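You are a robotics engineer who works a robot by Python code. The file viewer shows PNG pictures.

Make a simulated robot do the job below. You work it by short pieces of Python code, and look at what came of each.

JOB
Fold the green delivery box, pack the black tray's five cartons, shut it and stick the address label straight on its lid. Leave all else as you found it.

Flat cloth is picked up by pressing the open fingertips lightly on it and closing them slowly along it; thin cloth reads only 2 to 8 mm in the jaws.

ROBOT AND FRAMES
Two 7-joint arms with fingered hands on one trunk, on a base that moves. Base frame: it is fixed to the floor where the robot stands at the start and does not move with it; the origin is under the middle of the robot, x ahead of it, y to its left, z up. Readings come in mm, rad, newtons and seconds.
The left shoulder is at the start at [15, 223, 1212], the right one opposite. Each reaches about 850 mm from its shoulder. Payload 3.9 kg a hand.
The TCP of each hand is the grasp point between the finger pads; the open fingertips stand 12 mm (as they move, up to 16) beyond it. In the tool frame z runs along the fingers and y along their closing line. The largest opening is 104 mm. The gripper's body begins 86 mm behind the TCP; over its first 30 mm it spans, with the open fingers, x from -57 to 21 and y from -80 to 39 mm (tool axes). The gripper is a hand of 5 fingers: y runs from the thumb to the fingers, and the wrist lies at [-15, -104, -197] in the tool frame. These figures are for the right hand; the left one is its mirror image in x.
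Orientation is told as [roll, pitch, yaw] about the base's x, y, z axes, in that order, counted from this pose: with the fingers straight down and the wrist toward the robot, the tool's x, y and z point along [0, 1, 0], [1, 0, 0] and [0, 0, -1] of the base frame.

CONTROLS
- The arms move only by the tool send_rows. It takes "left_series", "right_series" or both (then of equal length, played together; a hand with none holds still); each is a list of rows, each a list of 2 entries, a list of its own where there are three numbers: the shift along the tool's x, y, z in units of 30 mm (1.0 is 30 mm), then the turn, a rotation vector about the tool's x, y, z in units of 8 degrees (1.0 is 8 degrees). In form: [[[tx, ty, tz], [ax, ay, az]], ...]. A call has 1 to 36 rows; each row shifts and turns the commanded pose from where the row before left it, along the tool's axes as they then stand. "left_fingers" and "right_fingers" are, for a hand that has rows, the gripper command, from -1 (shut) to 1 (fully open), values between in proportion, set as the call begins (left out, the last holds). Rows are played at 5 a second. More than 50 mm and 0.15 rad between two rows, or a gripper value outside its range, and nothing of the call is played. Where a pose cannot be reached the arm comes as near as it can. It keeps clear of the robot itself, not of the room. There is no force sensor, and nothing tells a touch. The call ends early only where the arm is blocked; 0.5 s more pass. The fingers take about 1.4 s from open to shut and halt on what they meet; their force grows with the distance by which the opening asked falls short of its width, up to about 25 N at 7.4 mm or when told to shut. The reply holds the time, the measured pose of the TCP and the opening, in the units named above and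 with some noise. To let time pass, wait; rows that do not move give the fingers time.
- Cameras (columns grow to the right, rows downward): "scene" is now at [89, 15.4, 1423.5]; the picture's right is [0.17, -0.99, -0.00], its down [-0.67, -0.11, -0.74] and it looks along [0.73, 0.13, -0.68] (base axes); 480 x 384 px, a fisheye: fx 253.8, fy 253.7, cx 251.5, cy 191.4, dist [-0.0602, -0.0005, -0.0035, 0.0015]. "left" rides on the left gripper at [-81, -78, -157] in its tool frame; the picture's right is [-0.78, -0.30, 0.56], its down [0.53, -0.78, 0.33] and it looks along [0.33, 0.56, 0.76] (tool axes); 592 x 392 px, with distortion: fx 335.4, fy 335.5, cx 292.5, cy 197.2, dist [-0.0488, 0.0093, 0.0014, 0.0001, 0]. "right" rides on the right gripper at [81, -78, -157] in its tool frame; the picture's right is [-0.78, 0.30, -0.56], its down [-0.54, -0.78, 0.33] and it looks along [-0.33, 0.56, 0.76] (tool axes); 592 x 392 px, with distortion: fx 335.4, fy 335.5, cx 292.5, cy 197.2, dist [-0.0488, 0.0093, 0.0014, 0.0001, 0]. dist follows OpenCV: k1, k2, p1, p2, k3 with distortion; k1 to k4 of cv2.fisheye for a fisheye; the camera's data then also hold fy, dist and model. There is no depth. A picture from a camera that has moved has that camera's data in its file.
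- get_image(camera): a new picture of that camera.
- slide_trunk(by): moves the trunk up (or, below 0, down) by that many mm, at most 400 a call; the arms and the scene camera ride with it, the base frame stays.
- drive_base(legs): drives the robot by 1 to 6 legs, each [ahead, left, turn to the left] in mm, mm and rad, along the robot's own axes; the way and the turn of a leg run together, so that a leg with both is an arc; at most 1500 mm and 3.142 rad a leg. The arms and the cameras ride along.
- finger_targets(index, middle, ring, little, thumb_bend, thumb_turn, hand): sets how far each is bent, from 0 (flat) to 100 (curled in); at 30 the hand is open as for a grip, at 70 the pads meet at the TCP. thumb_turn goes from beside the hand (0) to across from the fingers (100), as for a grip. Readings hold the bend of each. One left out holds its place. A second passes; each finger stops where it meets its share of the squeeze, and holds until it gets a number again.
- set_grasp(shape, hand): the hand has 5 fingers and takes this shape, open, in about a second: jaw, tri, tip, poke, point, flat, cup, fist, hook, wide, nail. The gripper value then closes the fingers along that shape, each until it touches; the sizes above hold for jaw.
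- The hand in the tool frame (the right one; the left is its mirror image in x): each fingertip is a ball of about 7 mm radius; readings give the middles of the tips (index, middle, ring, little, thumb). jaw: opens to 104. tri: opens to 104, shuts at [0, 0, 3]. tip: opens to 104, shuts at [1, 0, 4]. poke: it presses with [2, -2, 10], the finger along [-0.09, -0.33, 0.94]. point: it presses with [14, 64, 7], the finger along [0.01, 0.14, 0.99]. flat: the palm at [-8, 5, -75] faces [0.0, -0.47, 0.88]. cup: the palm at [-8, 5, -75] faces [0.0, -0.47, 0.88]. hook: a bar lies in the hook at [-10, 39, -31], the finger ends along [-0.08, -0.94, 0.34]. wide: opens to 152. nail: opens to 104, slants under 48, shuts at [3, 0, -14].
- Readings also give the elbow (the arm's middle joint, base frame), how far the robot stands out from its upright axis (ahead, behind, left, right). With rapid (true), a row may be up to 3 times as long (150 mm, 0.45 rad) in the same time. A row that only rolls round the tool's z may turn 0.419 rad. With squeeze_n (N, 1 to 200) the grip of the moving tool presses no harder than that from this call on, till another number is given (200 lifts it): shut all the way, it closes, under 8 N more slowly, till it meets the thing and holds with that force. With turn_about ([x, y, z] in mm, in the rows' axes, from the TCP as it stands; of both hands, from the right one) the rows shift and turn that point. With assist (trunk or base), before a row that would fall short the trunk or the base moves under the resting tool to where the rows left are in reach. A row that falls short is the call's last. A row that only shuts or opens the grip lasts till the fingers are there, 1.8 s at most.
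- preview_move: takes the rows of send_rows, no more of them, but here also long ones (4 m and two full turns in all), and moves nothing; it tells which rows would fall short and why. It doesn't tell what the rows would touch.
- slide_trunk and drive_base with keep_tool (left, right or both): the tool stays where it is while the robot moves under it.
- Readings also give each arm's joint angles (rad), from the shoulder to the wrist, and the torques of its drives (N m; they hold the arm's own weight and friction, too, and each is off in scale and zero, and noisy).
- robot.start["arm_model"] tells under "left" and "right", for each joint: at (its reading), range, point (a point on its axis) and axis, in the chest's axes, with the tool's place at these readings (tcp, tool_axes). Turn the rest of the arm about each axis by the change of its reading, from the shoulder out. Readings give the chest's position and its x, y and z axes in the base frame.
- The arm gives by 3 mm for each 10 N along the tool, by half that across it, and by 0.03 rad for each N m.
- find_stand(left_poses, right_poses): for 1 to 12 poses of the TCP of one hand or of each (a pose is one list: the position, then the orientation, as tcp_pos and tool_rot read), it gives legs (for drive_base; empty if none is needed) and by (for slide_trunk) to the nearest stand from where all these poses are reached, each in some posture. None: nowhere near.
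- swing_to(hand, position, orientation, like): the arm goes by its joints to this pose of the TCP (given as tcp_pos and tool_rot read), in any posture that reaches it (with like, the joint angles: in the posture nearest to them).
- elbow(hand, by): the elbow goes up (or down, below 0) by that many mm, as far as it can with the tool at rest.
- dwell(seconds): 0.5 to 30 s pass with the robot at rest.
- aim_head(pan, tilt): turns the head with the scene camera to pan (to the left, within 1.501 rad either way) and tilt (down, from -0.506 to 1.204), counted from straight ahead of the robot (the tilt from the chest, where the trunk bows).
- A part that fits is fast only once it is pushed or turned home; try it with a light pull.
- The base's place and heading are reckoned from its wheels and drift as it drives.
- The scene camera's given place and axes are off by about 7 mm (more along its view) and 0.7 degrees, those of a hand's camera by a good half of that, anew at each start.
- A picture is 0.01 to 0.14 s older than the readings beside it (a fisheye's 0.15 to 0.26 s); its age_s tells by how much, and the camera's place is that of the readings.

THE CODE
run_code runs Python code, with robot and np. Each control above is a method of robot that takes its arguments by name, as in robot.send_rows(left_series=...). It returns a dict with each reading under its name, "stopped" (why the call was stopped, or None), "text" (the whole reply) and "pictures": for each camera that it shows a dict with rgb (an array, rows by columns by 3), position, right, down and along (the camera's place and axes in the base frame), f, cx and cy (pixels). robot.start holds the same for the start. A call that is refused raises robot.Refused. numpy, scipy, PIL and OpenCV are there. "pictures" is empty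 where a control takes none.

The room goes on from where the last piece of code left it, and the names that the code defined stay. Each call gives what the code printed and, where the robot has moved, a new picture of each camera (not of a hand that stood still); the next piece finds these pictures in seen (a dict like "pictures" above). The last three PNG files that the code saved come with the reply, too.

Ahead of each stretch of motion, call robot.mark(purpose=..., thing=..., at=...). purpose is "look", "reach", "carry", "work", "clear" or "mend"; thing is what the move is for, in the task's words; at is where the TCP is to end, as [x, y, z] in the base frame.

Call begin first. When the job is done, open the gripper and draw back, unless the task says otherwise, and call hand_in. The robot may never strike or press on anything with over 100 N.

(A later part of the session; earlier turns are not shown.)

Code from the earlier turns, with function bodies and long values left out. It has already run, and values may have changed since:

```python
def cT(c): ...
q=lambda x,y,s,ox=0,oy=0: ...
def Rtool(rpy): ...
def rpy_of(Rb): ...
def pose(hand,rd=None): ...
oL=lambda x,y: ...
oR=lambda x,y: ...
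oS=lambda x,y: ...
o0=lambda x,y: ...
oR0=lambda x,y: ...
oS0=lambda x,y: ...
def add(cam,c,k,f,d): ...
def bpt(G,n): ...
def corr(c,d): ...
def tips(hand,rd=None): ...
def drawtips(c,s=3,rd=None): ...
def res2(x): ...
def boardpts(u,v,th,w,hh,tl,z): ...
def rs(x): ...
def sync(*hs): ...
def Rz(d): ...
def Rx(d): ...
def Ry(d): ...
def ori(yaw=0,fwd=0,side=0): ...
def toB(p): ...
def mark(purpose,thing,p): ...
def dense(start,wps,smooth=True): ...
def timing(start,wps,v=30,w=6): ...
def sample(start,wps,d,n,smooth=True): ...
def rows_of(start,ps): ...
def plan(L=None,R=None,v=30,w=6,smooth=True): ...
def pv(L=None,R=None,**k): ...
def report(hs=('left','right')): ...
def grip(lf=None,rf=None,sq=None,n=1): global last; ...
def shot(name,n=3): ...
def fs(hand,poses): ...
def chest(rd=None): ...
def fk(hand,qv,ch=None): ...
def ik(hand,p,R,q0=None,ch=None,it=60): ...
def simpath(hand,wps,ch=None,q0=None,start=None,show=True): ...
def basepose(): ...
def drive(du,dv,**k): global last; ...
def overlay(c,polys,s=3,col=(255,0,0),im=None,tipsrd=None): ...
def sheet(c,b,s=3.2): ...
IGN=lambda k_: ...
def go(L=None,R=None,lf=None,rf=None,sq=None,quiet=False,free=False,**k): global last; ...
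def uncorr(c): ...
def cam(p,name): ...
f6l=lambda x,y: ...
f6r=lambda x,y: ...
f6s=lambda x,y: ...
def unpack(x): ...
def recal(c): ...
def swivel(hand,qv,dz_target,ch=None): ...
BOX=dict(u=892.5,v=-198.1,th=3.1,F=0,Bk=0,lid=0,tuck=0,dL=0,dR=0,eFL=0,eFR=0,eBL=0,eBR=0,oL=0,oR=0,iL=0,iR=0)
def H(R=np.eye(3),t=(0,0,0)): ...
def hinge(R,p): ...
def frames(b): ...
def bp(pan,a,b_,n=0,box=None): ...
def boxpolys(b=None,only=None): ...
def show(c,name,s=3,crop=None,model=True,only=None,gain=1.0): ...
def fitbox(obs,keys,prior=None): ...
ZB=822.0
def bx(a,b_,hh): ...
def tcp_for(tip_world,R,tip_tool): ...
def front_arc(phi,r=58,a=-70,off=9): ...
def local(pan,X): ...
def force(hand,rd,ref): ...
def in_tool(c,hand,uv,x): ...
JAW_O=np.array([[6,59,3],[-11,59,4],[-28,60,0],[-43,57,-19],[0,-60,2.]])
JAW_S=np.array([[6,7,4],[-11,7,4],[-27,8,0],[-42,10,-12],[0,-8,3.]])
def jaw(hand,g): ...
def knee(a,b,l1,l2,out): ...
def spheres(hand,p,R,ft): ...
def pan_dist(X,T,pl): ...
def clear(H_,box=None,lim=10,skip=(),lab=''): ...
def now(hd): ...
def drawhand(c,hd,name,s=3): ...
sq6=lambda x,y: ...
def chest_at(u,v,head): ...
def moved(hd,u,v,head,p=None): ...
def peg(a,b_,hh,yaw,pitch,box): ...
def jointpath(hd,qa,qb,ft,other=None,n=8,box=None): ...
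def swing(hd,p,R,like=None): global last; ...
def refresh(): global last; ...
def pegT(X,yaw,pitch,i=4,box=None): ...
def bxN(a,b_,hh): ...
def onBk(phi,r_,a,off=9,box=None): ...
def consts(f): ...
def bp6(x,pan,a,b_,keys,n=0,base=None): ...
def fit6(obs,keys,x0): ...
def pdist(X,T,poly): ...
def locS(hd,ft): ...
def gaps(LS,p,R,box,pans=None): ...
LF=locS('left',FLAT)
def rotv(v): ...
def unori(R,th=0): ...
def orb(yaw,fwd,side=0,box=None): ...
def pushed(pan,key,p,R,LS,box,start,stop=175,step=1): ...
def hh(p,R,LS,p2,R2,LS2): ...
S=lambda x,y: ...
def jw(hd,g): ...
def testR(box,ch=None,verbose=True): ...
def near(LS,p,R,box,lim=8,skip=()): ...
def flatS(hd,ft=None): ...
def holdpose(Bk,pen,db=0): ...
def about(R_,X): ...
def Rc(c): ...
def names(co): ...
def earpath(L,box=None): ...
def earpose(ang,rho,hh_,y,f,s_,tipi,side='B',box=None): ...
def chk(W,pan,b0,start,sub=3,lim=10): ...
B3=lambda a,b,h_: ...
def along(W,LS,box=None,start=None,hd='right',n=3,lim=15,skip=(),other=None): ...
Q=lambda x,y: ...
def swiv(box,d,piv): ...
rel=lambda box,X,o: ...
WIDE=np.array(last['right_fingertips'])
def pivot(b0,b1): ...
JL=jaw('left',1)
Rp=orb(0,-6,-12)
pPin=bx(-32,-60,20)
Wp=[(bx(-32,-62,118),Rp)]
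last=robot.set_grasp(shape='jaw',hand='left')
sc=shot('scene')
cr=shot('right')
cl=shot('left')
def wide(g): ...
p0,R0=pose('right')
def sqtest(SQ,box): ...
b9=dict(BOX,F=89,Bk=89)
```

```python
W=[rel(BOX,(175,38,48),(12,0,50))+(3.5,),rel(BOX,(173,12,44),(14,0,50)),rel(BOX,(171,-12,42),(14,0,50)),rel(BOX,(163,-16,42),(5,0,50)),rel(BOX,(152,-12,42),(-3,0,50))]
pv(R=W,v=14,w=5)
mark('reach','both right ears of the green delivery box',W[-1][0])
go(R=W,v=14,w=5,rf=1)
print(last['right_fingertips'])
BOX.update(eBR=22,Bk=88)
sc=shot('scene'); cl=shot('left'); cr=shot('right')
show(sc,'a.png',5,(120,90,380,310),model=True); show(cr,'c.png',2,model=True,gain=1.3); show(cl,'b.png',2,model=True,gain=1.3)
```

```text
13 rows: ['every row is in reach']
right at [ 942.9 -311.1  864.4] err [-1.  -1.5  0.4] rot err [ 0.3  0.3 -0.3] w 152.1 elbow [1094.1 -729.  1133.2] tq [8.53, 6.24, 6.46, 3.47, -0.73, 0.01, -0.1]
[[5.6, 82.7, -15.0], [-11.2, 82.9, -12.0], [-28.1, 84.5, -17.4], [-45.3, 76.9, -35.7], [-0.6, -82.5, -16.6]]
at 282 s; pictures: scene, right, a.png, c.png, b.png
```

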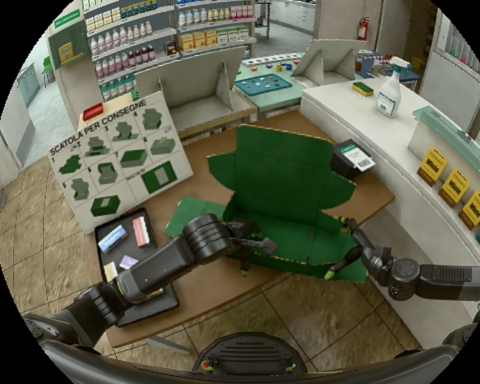

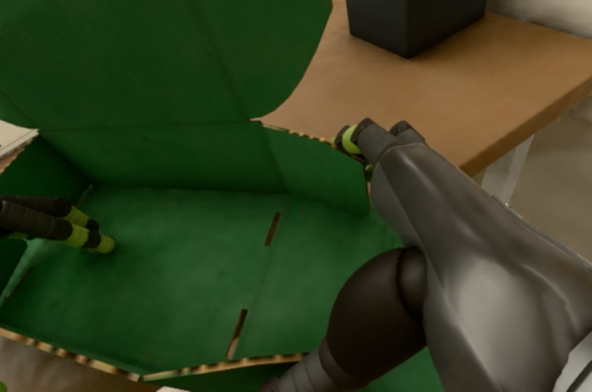

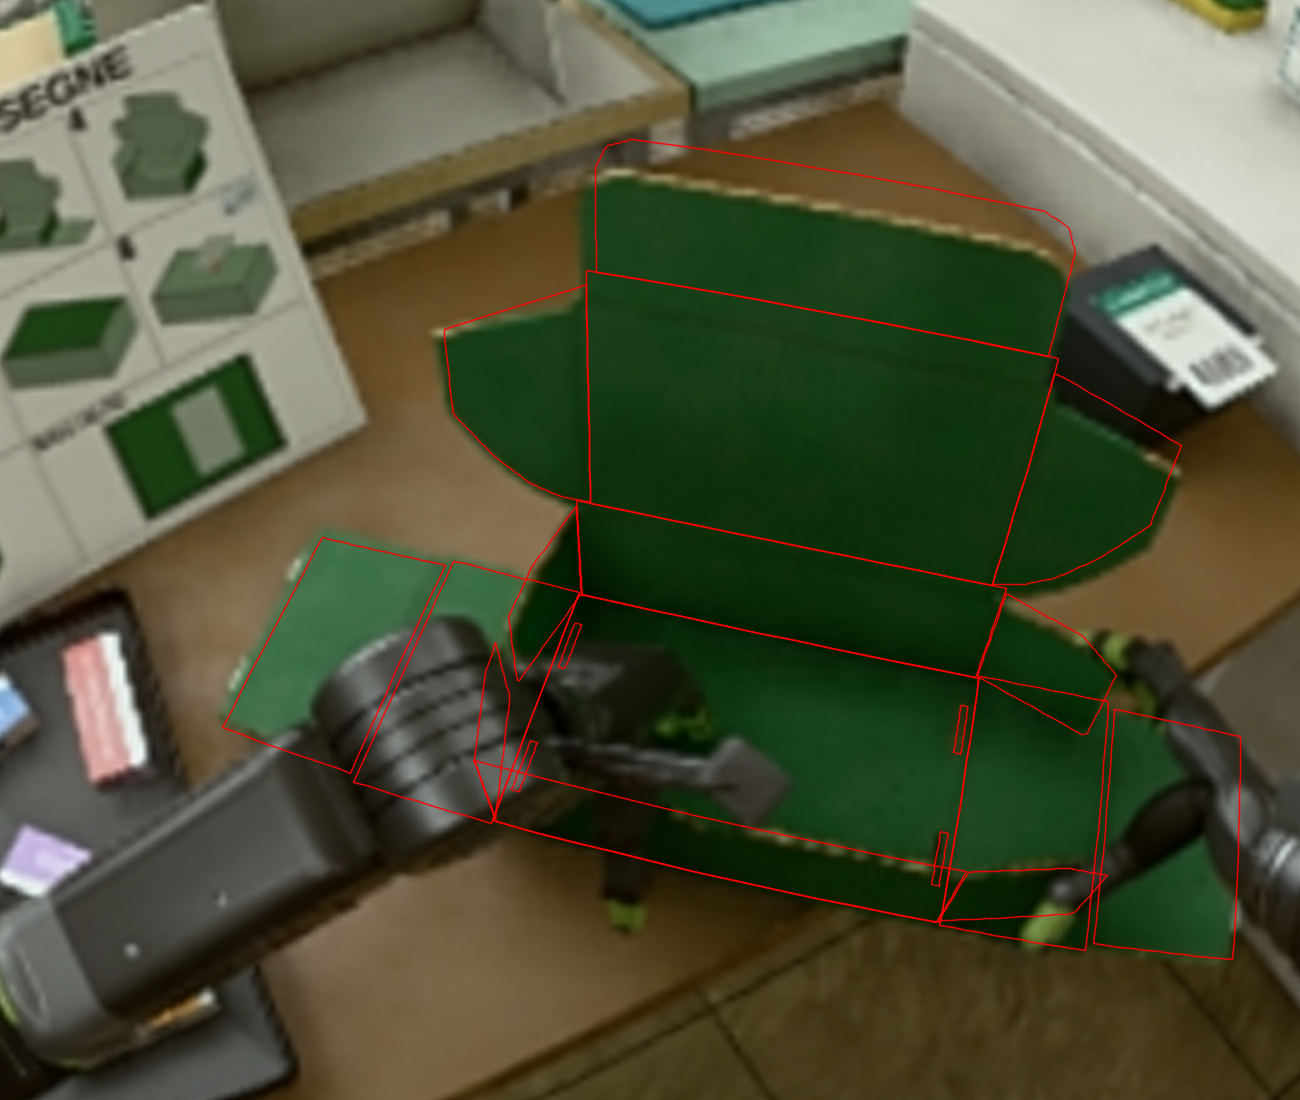

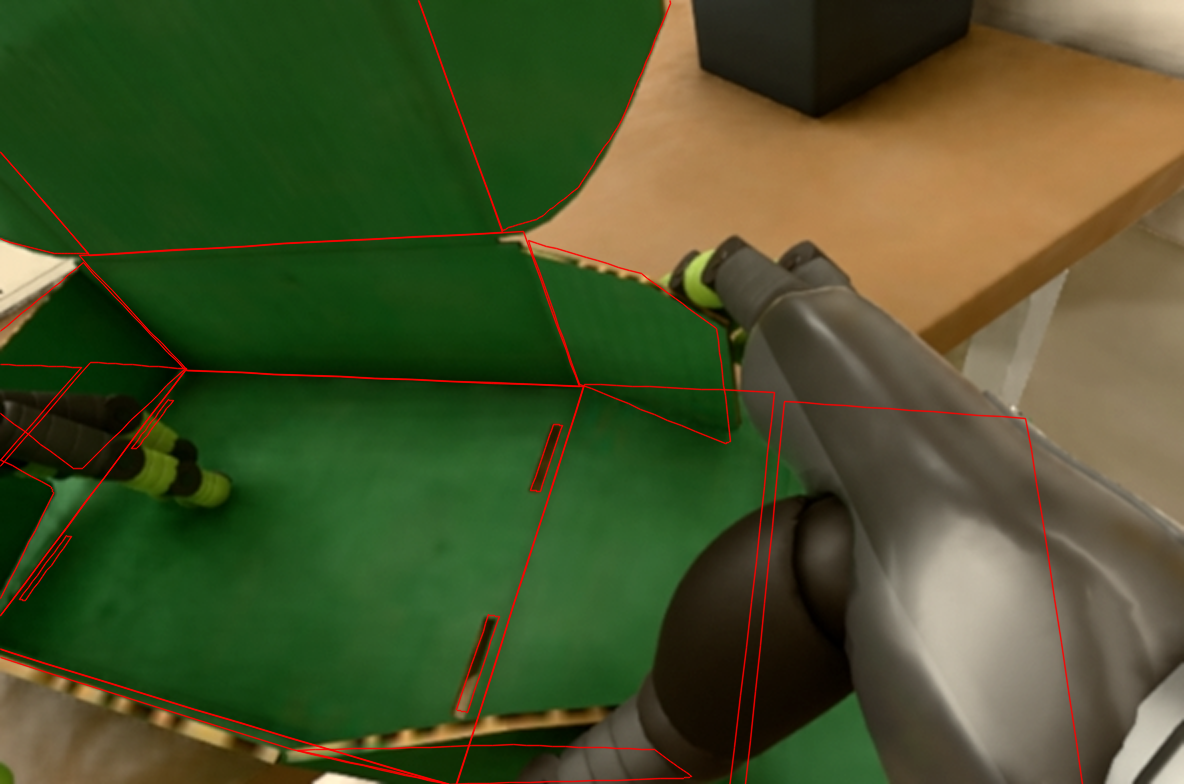

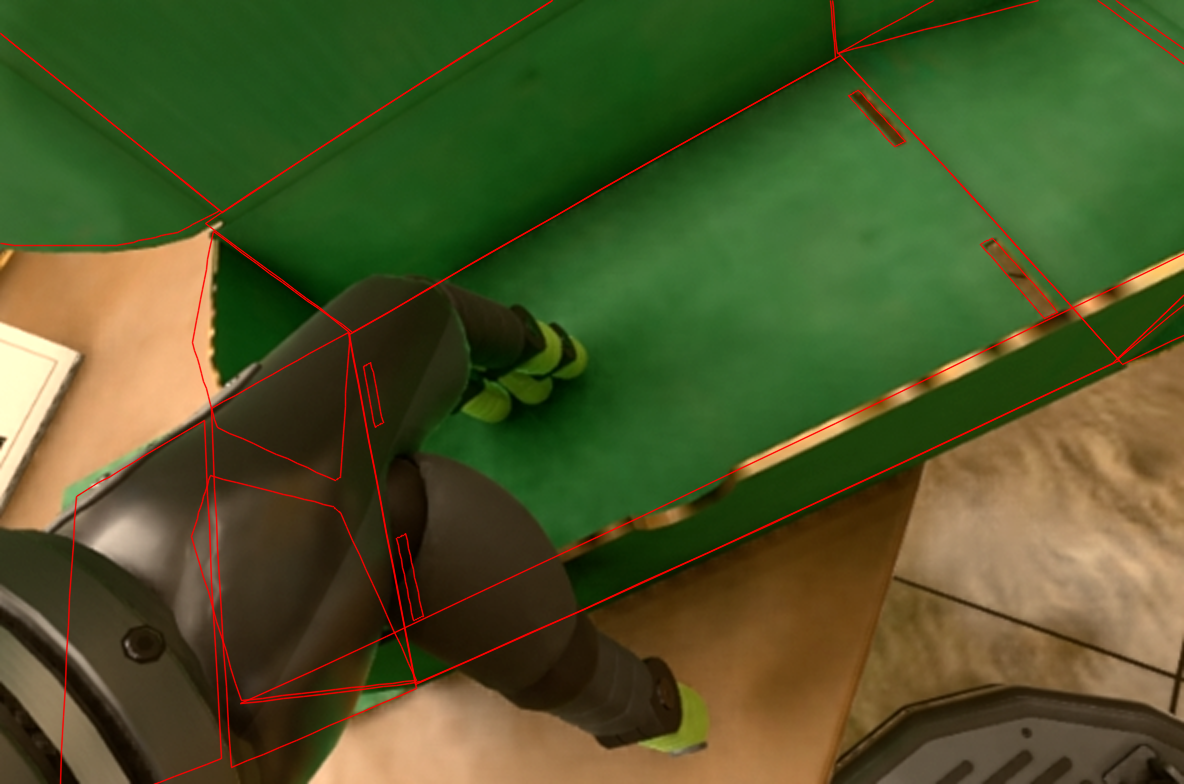

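```python
W=[rel(BOX,(146,0,49),(-2,0,50))]
mark('work','both right ears of the green delivery box',bx(108,0,49))
go(R=W,v=2.4,rf=-.5)
print(last['right_fingertips'],last['right_width'])
BOX.update(eBR=70,eFR=70,Bk=91,F=90)
sc=shot('scene'); cr=shot('right')
show(sc,'a.png',5,(120,90,380,310),model=True); show(cr,'c.png',2,model=True,gain=1.3)
```

```text
right at [ 948.5 -297.3  871.4] err [ 0.5 -0.5  0.4] rot err [ 0.2  0.3 -0.1] w 117.3 elbow [1097.8 -722.1 1135. ] tq [9.39, 4.98, 7.39, 4.51, -0.89, -0.31, -0.06]
[[5.9, 65.3, -1.4], [-11.4, 62.7, 2.0], [-28.1, 60.5, -0.1], [-42.8, 56.7, -19.0], [-0.9, -59.9, -0.8]] 117.3
at 285 s; pictures: scene, right, a.png, c.png
```

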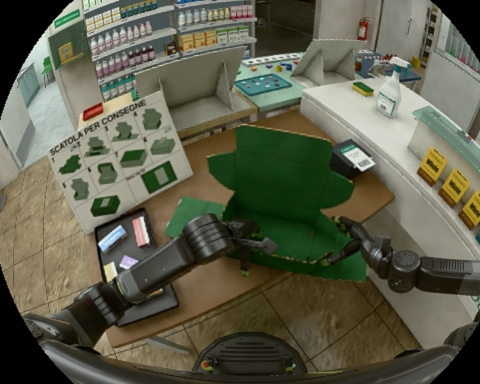

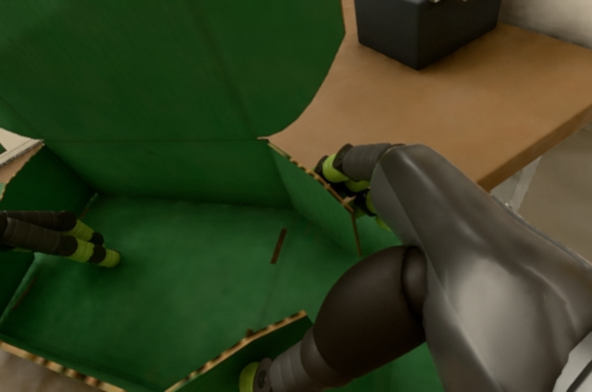

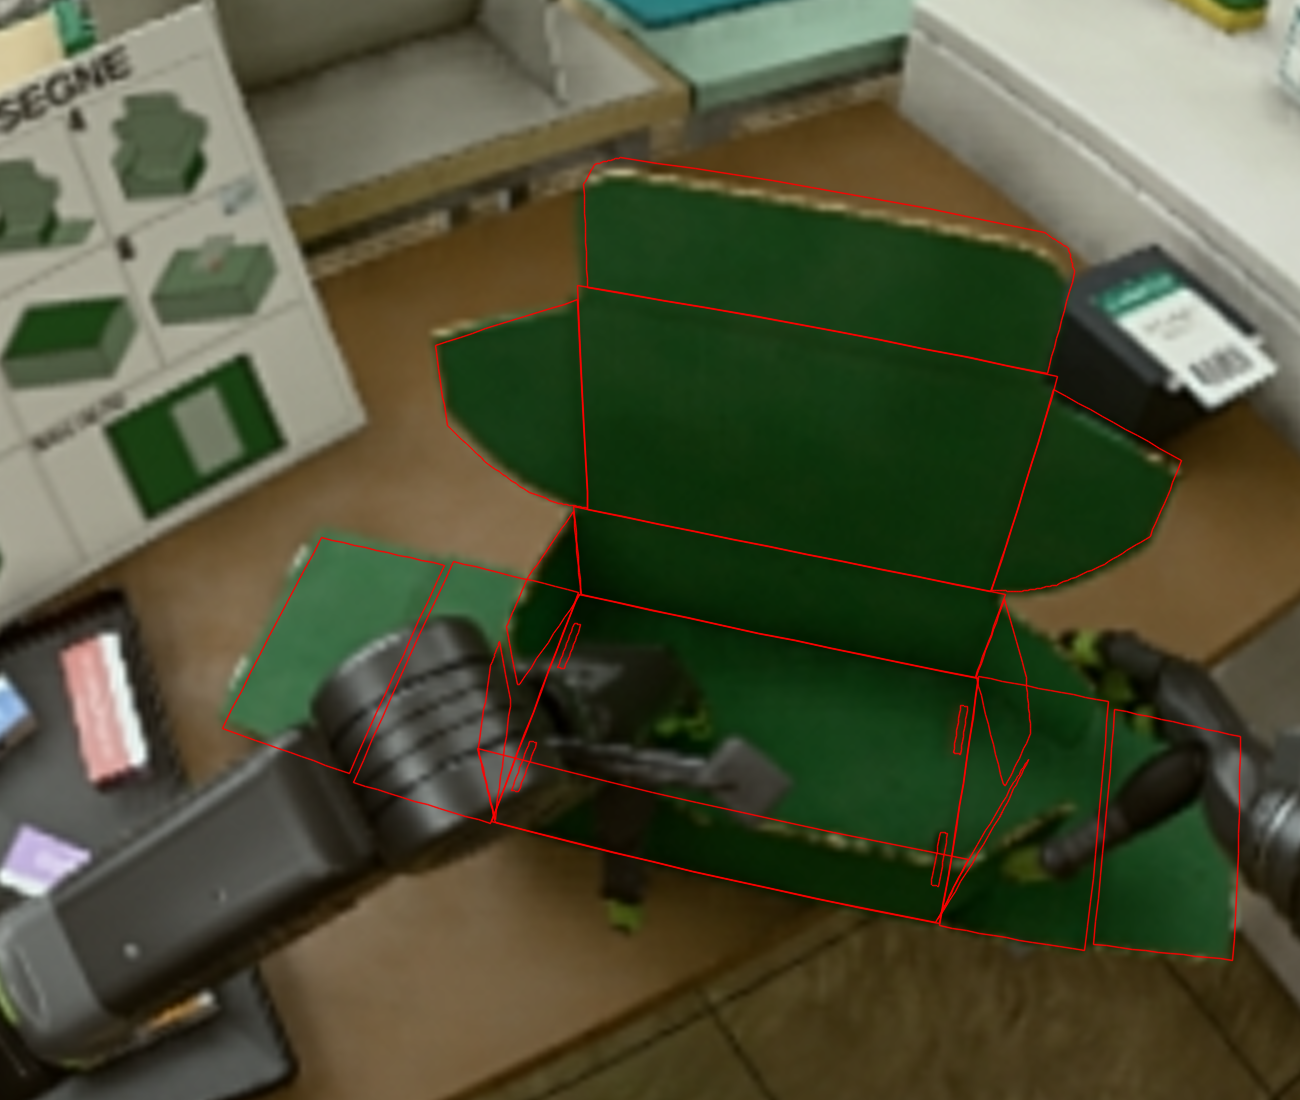

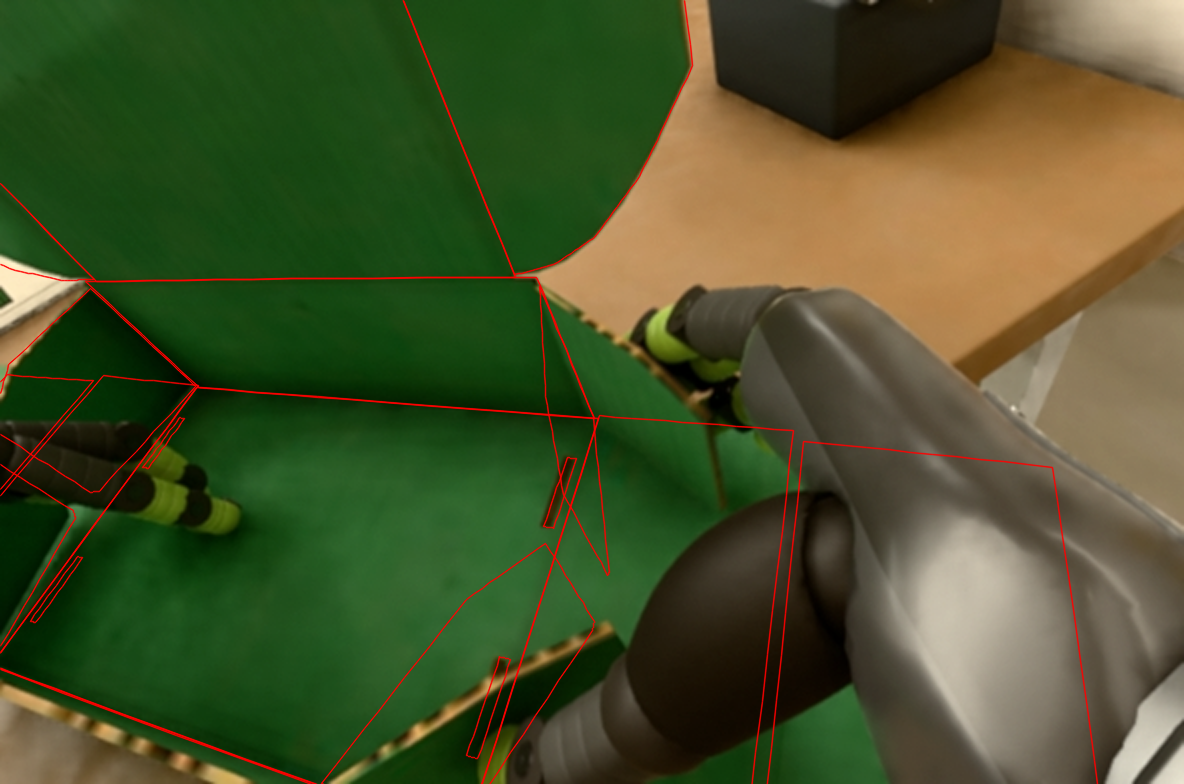

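```python
last=robot.dwell(seconds=1.5); print(last['right_fingertips'],last['right_width'],last['right_bend'])
cr=shot('right'); show(cr,'c.png',2,model=True,gain=1.3)
```

```text
[[6.0, 55.8, 4.1], [-11.0, 48.6, 4.6], [-26.4, 47.7, -0.5], [-42.4, 47.9, -14.7], [-0.5, -48.4, 3.2]] 93.8 [32.0, 38.0, 39.0, 41.0, 32.0, 98.0]
at 289 s; pictures: scene, right, c.png
```

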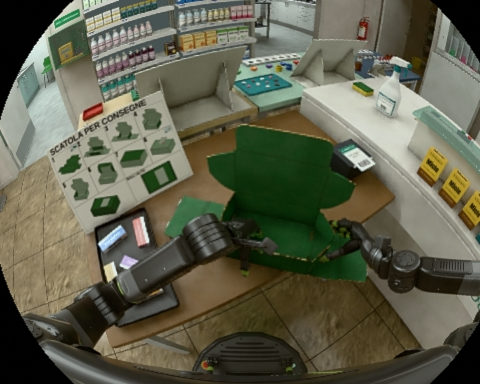

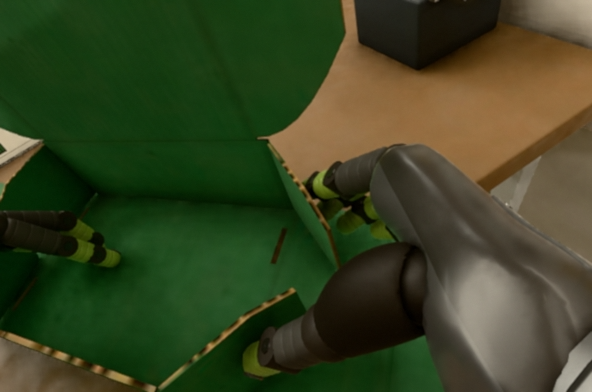

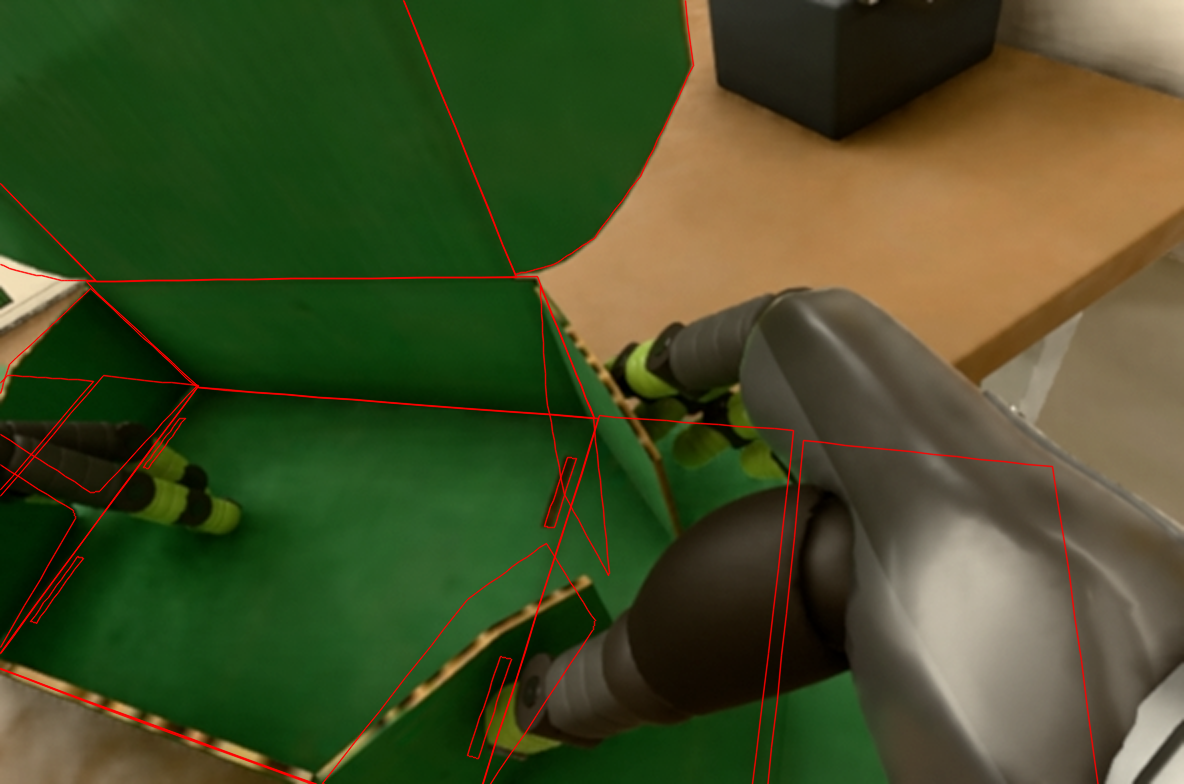

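```python
last=robot.dwell(seconds=4); print(last['right_fingertips'],last['right_width'],last['right_bend'])
cr=shot('right'); show(cr,'c.png',2,model=True,gain=1.3)
```

```text
[[6.0, 55.8, 4.1], [-11.0, 48.6, 4.6], [-26.4, 47.7, -0.5], [-42.4, 47.9, -14.7], [-0.5, -48.4, 4.7]] 93.8 [32.0, 38.0, 39.0, 41.0, 33.0, 98.0]
at 295 s; pictures: scene, c.png
```

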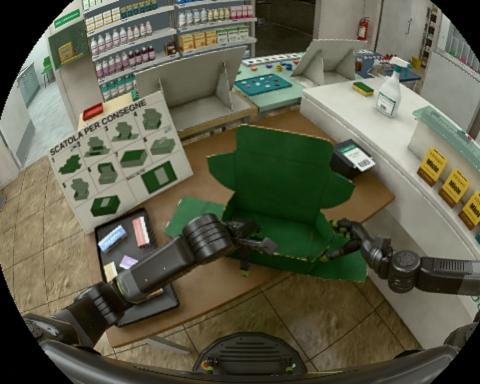

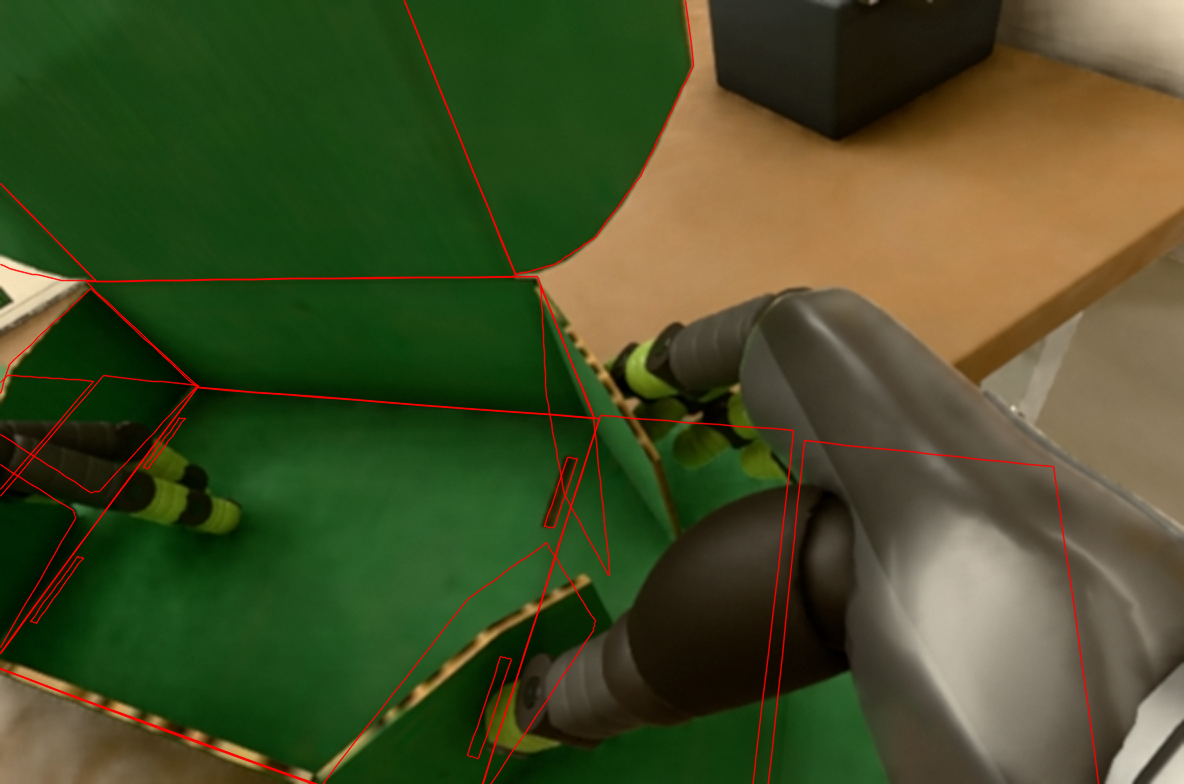

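```python
go(R=[rel(BOX,(163,0,49),(-2,0,50))],v=2.8,rf=-.5)
print(last['right_fingertips'],last['right_width'],last['right_bend'])
cr=shot('right'); show(cr,'c.png',2,model=True,gain=1.3)
```

```text
right at [ 958.5 -309.8  870.9] err [-1.6 -1.  -0.1] rot err [ 0.1  0.4 -0.1] w 91.8 elbow [1095.7 -736.4 1145.8] tq [9.91, 6.8, 7.21, 3.97, -0.56, -0.11, -0.18]
[[4.9, 52.1, 4.9], [-11.0, 48.6, 4.6], [-26.4, 47.7, -0.5], [-42.4, 47.9, -14.7], [-0.4, -47.5, 5.5]] 91.8 [34.0, 38.0, 39.0, 41.0, 34.0, 98.0]
at 300 s; pictures: scene, right, c.png
```

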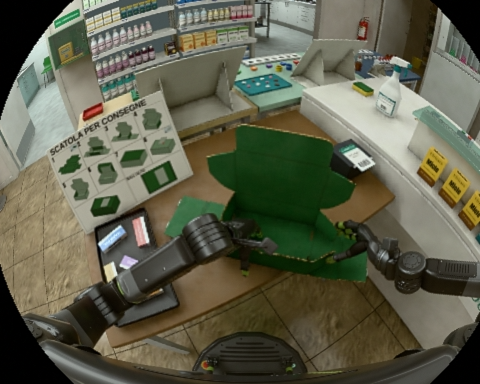

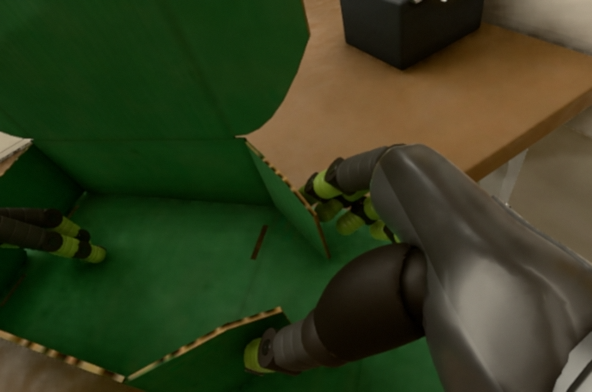

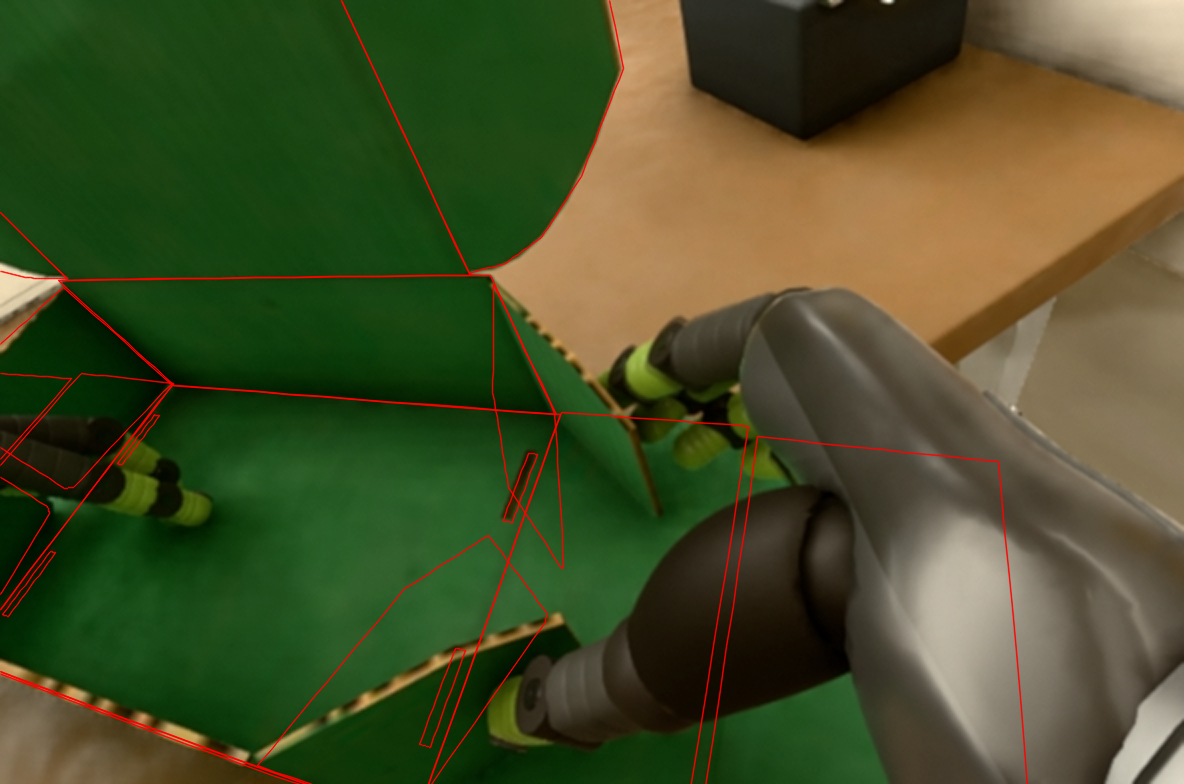

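```python
last=robot.finger_targets(index=55,middle=55,ring=55,little=55,thumb_bend=52,hand='right')
print(last['right_fingertips'],last['right_width'],last['right_bend'])
import time
last=robot.dwell(seconds=1); print(last['right_fingertips'],last['right_width'],last['right_bend'])
cr=shot('right'); show(cr,'c.png',2,model=True,gain=1.3)
```

```text
[[6.9, 38.8, 4.6], [-11.3, 26.3, 4.2], [-26.6, 29.1, -0.1], [-43.9, 29.1, -12.0], [1.6, -36.7, 2.4]] 61.3 [45.0, 55.0, 55.0, 55.0, 49.0, 98.0]
[[6.9, 38.8, 4.6], [-11.8, 25.3, 2.6], [-26.6, 29.1, -0.1], [-43.9, 29.1, -12.0], [1.6, -36.7, 2.4]] 61.4 [45.0, 57.0, 55.0, 55.0, 49.0, 98.0]
at 305 s; pictures: scene, right, c.png
```

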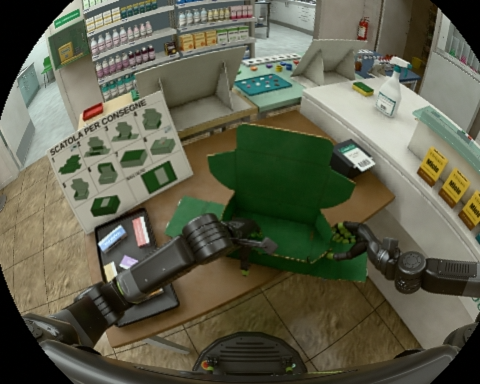

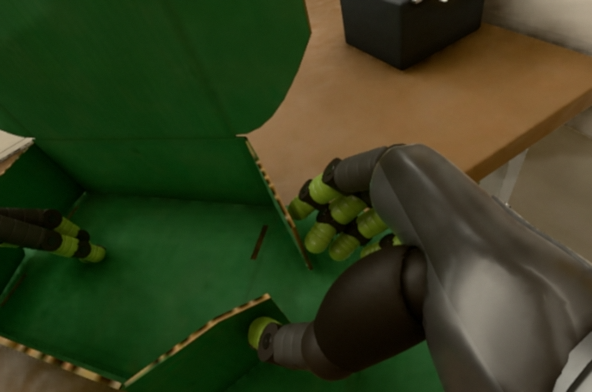

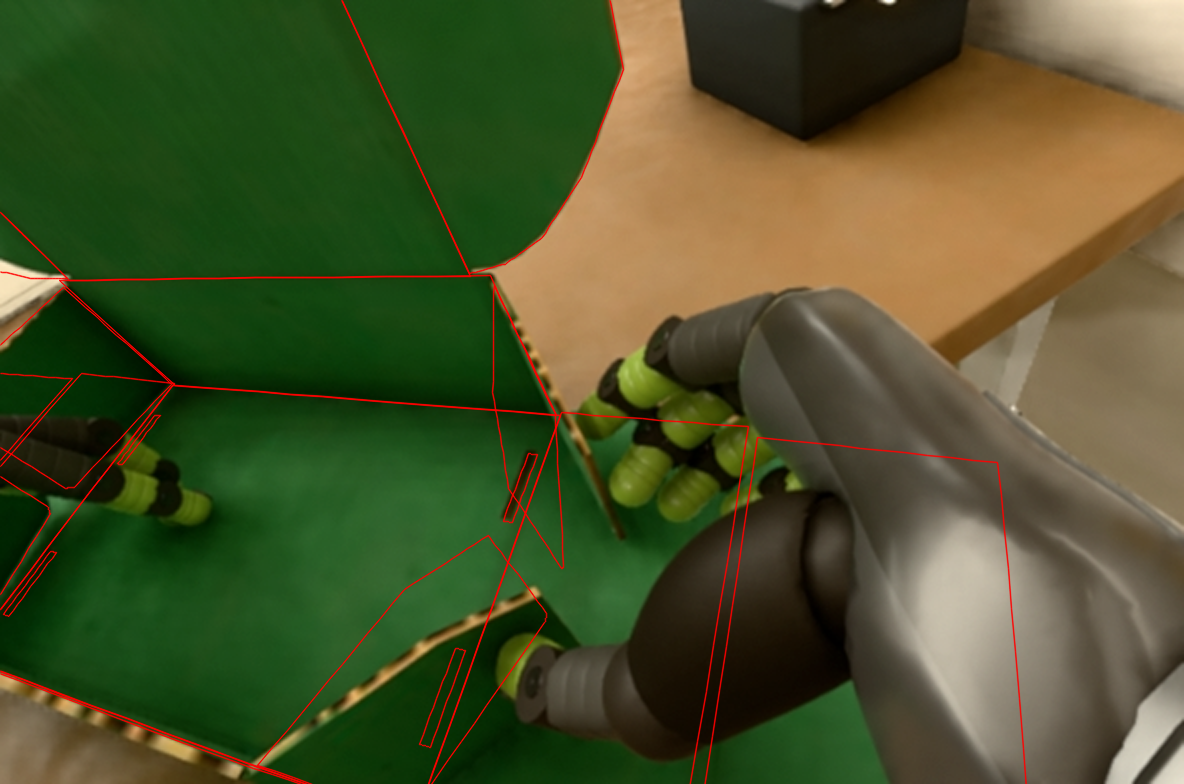

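```python
go(R=[rel(BOX,(134,0,48),(-2,0,50))],v=6)
print(last['right_fingertips'],last['right_width'],last['right_bend'])
BOX.update(eBR=80,eFR=80)
cr=shot('right'); show(cr,'c.png',2,model=True,gain=1.3); sc=shot('scene'); show(sc,'a.png',5,(120,90,380,310),model=True)
```

```text
right at [ 939.5 -289.4  871.7] err [ 0.  -1.   1.7] rot err [ 0.2  0.3 -0.2] w 61.5 elbow [1098.6 -711.9 1129.8] tq [10.67, 4.63, 6.82, 4.56, -0.62, -0.18, -0.07]
[[6.9, 38.8, 4.6], [-10.7, 26.1, 3.9], [-26.6, 29.1, -0.1], [-43.9, 29.1, -12.0], [1.6, -36.7, 2.4]] 61.5 [44.0, 56.0, 55.0, 55.0, 49.0, 99.0]
at 310 s; pictures: scene, right, c.png, a.png
```

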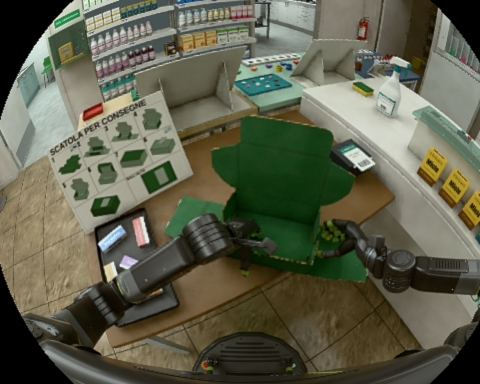

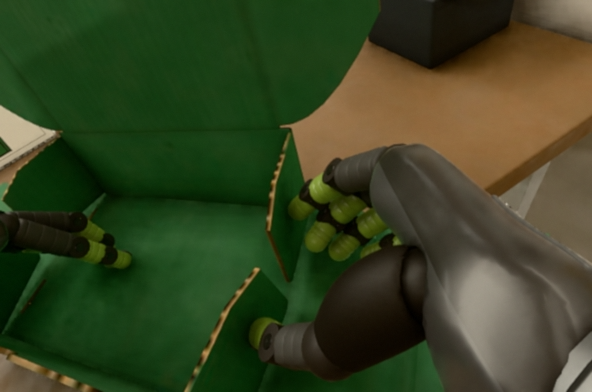

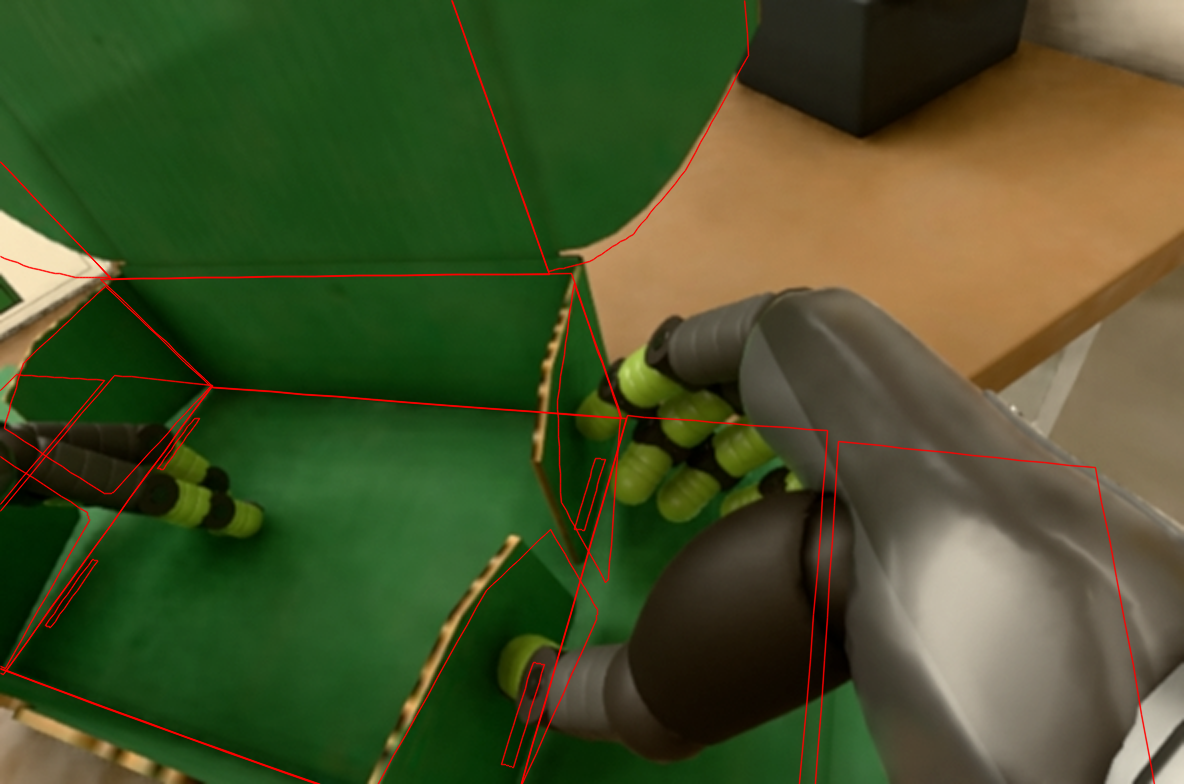

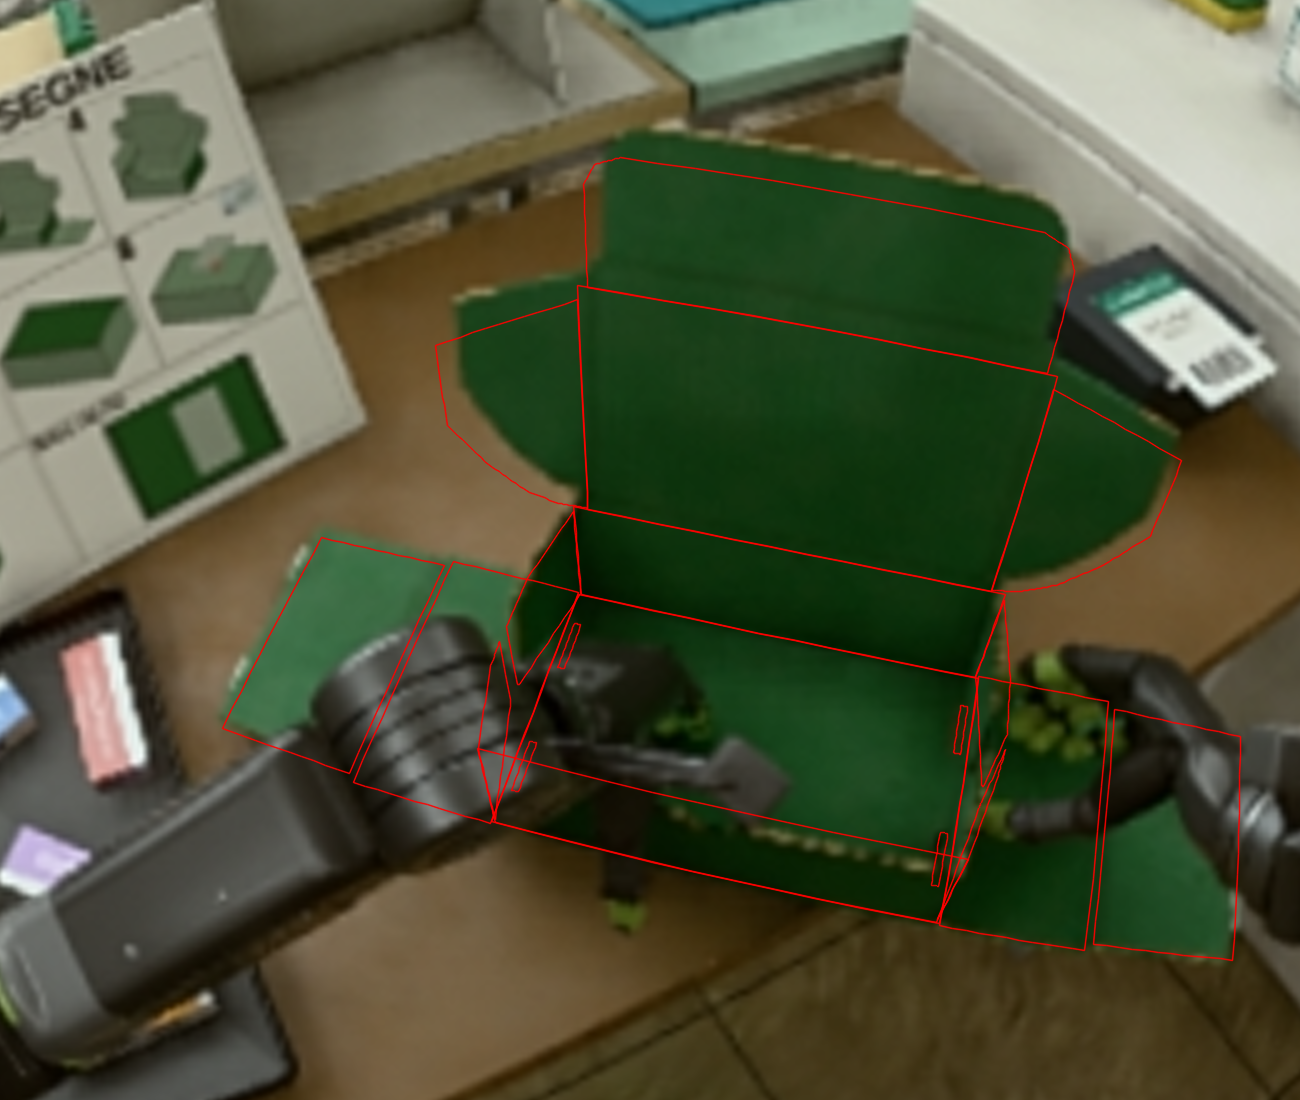

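```python
last=robot.finger_targets(index=56,thumb_bend=57,hand='right')
print(last['right_fingertips'],last['right_bend'])
go(R=[rel(BOX,(108,0,44),(-2,0,50))],v=6)
print(last['right_fingertips'],last['right_width'],last['right_bend'])
BOX.update(eBR=112,eFR=112)
cr=shot('right'); show(cr,'c.png',2,model=True,gain=1.3); sc=shot('scene'); show(sc,'a.png',5,(120,90,380,310),model=True)
```

```text
[[7.2, 41.2, 4.9], [-10.7, 26.1, 3.9], [-26.6, 29.1, -0.1], [-43.9, 29.1, -12.0], [2.4, -37.4, 3.3]] [44.0, 56.0, 55.0, 55.0, 45.0, 99.0]
right at [ 921.3 -269.9  866.8] err [0.3 0.2 0.8] rot err [ 0.2  0.3 -0.2] w 65.2 elbow [1099.8 -688.2 1113.8] tq [10.31, 4.42, 6.75, 4.79, -0.67, -0.22, -0.07]
[[6.6, 41.1, 3.8], [-10.7, 26.1, 3.9], [-26.6, 29.1, -0.1], [-43.9, 29.1, -12.0], [1.7, -38.7, 3.5]] 65.2 [43.0, 56.0, 55.0, 55.0, 44.0, 98.0]
at 316 s; pictures: scene, right, c.png, a.png
```

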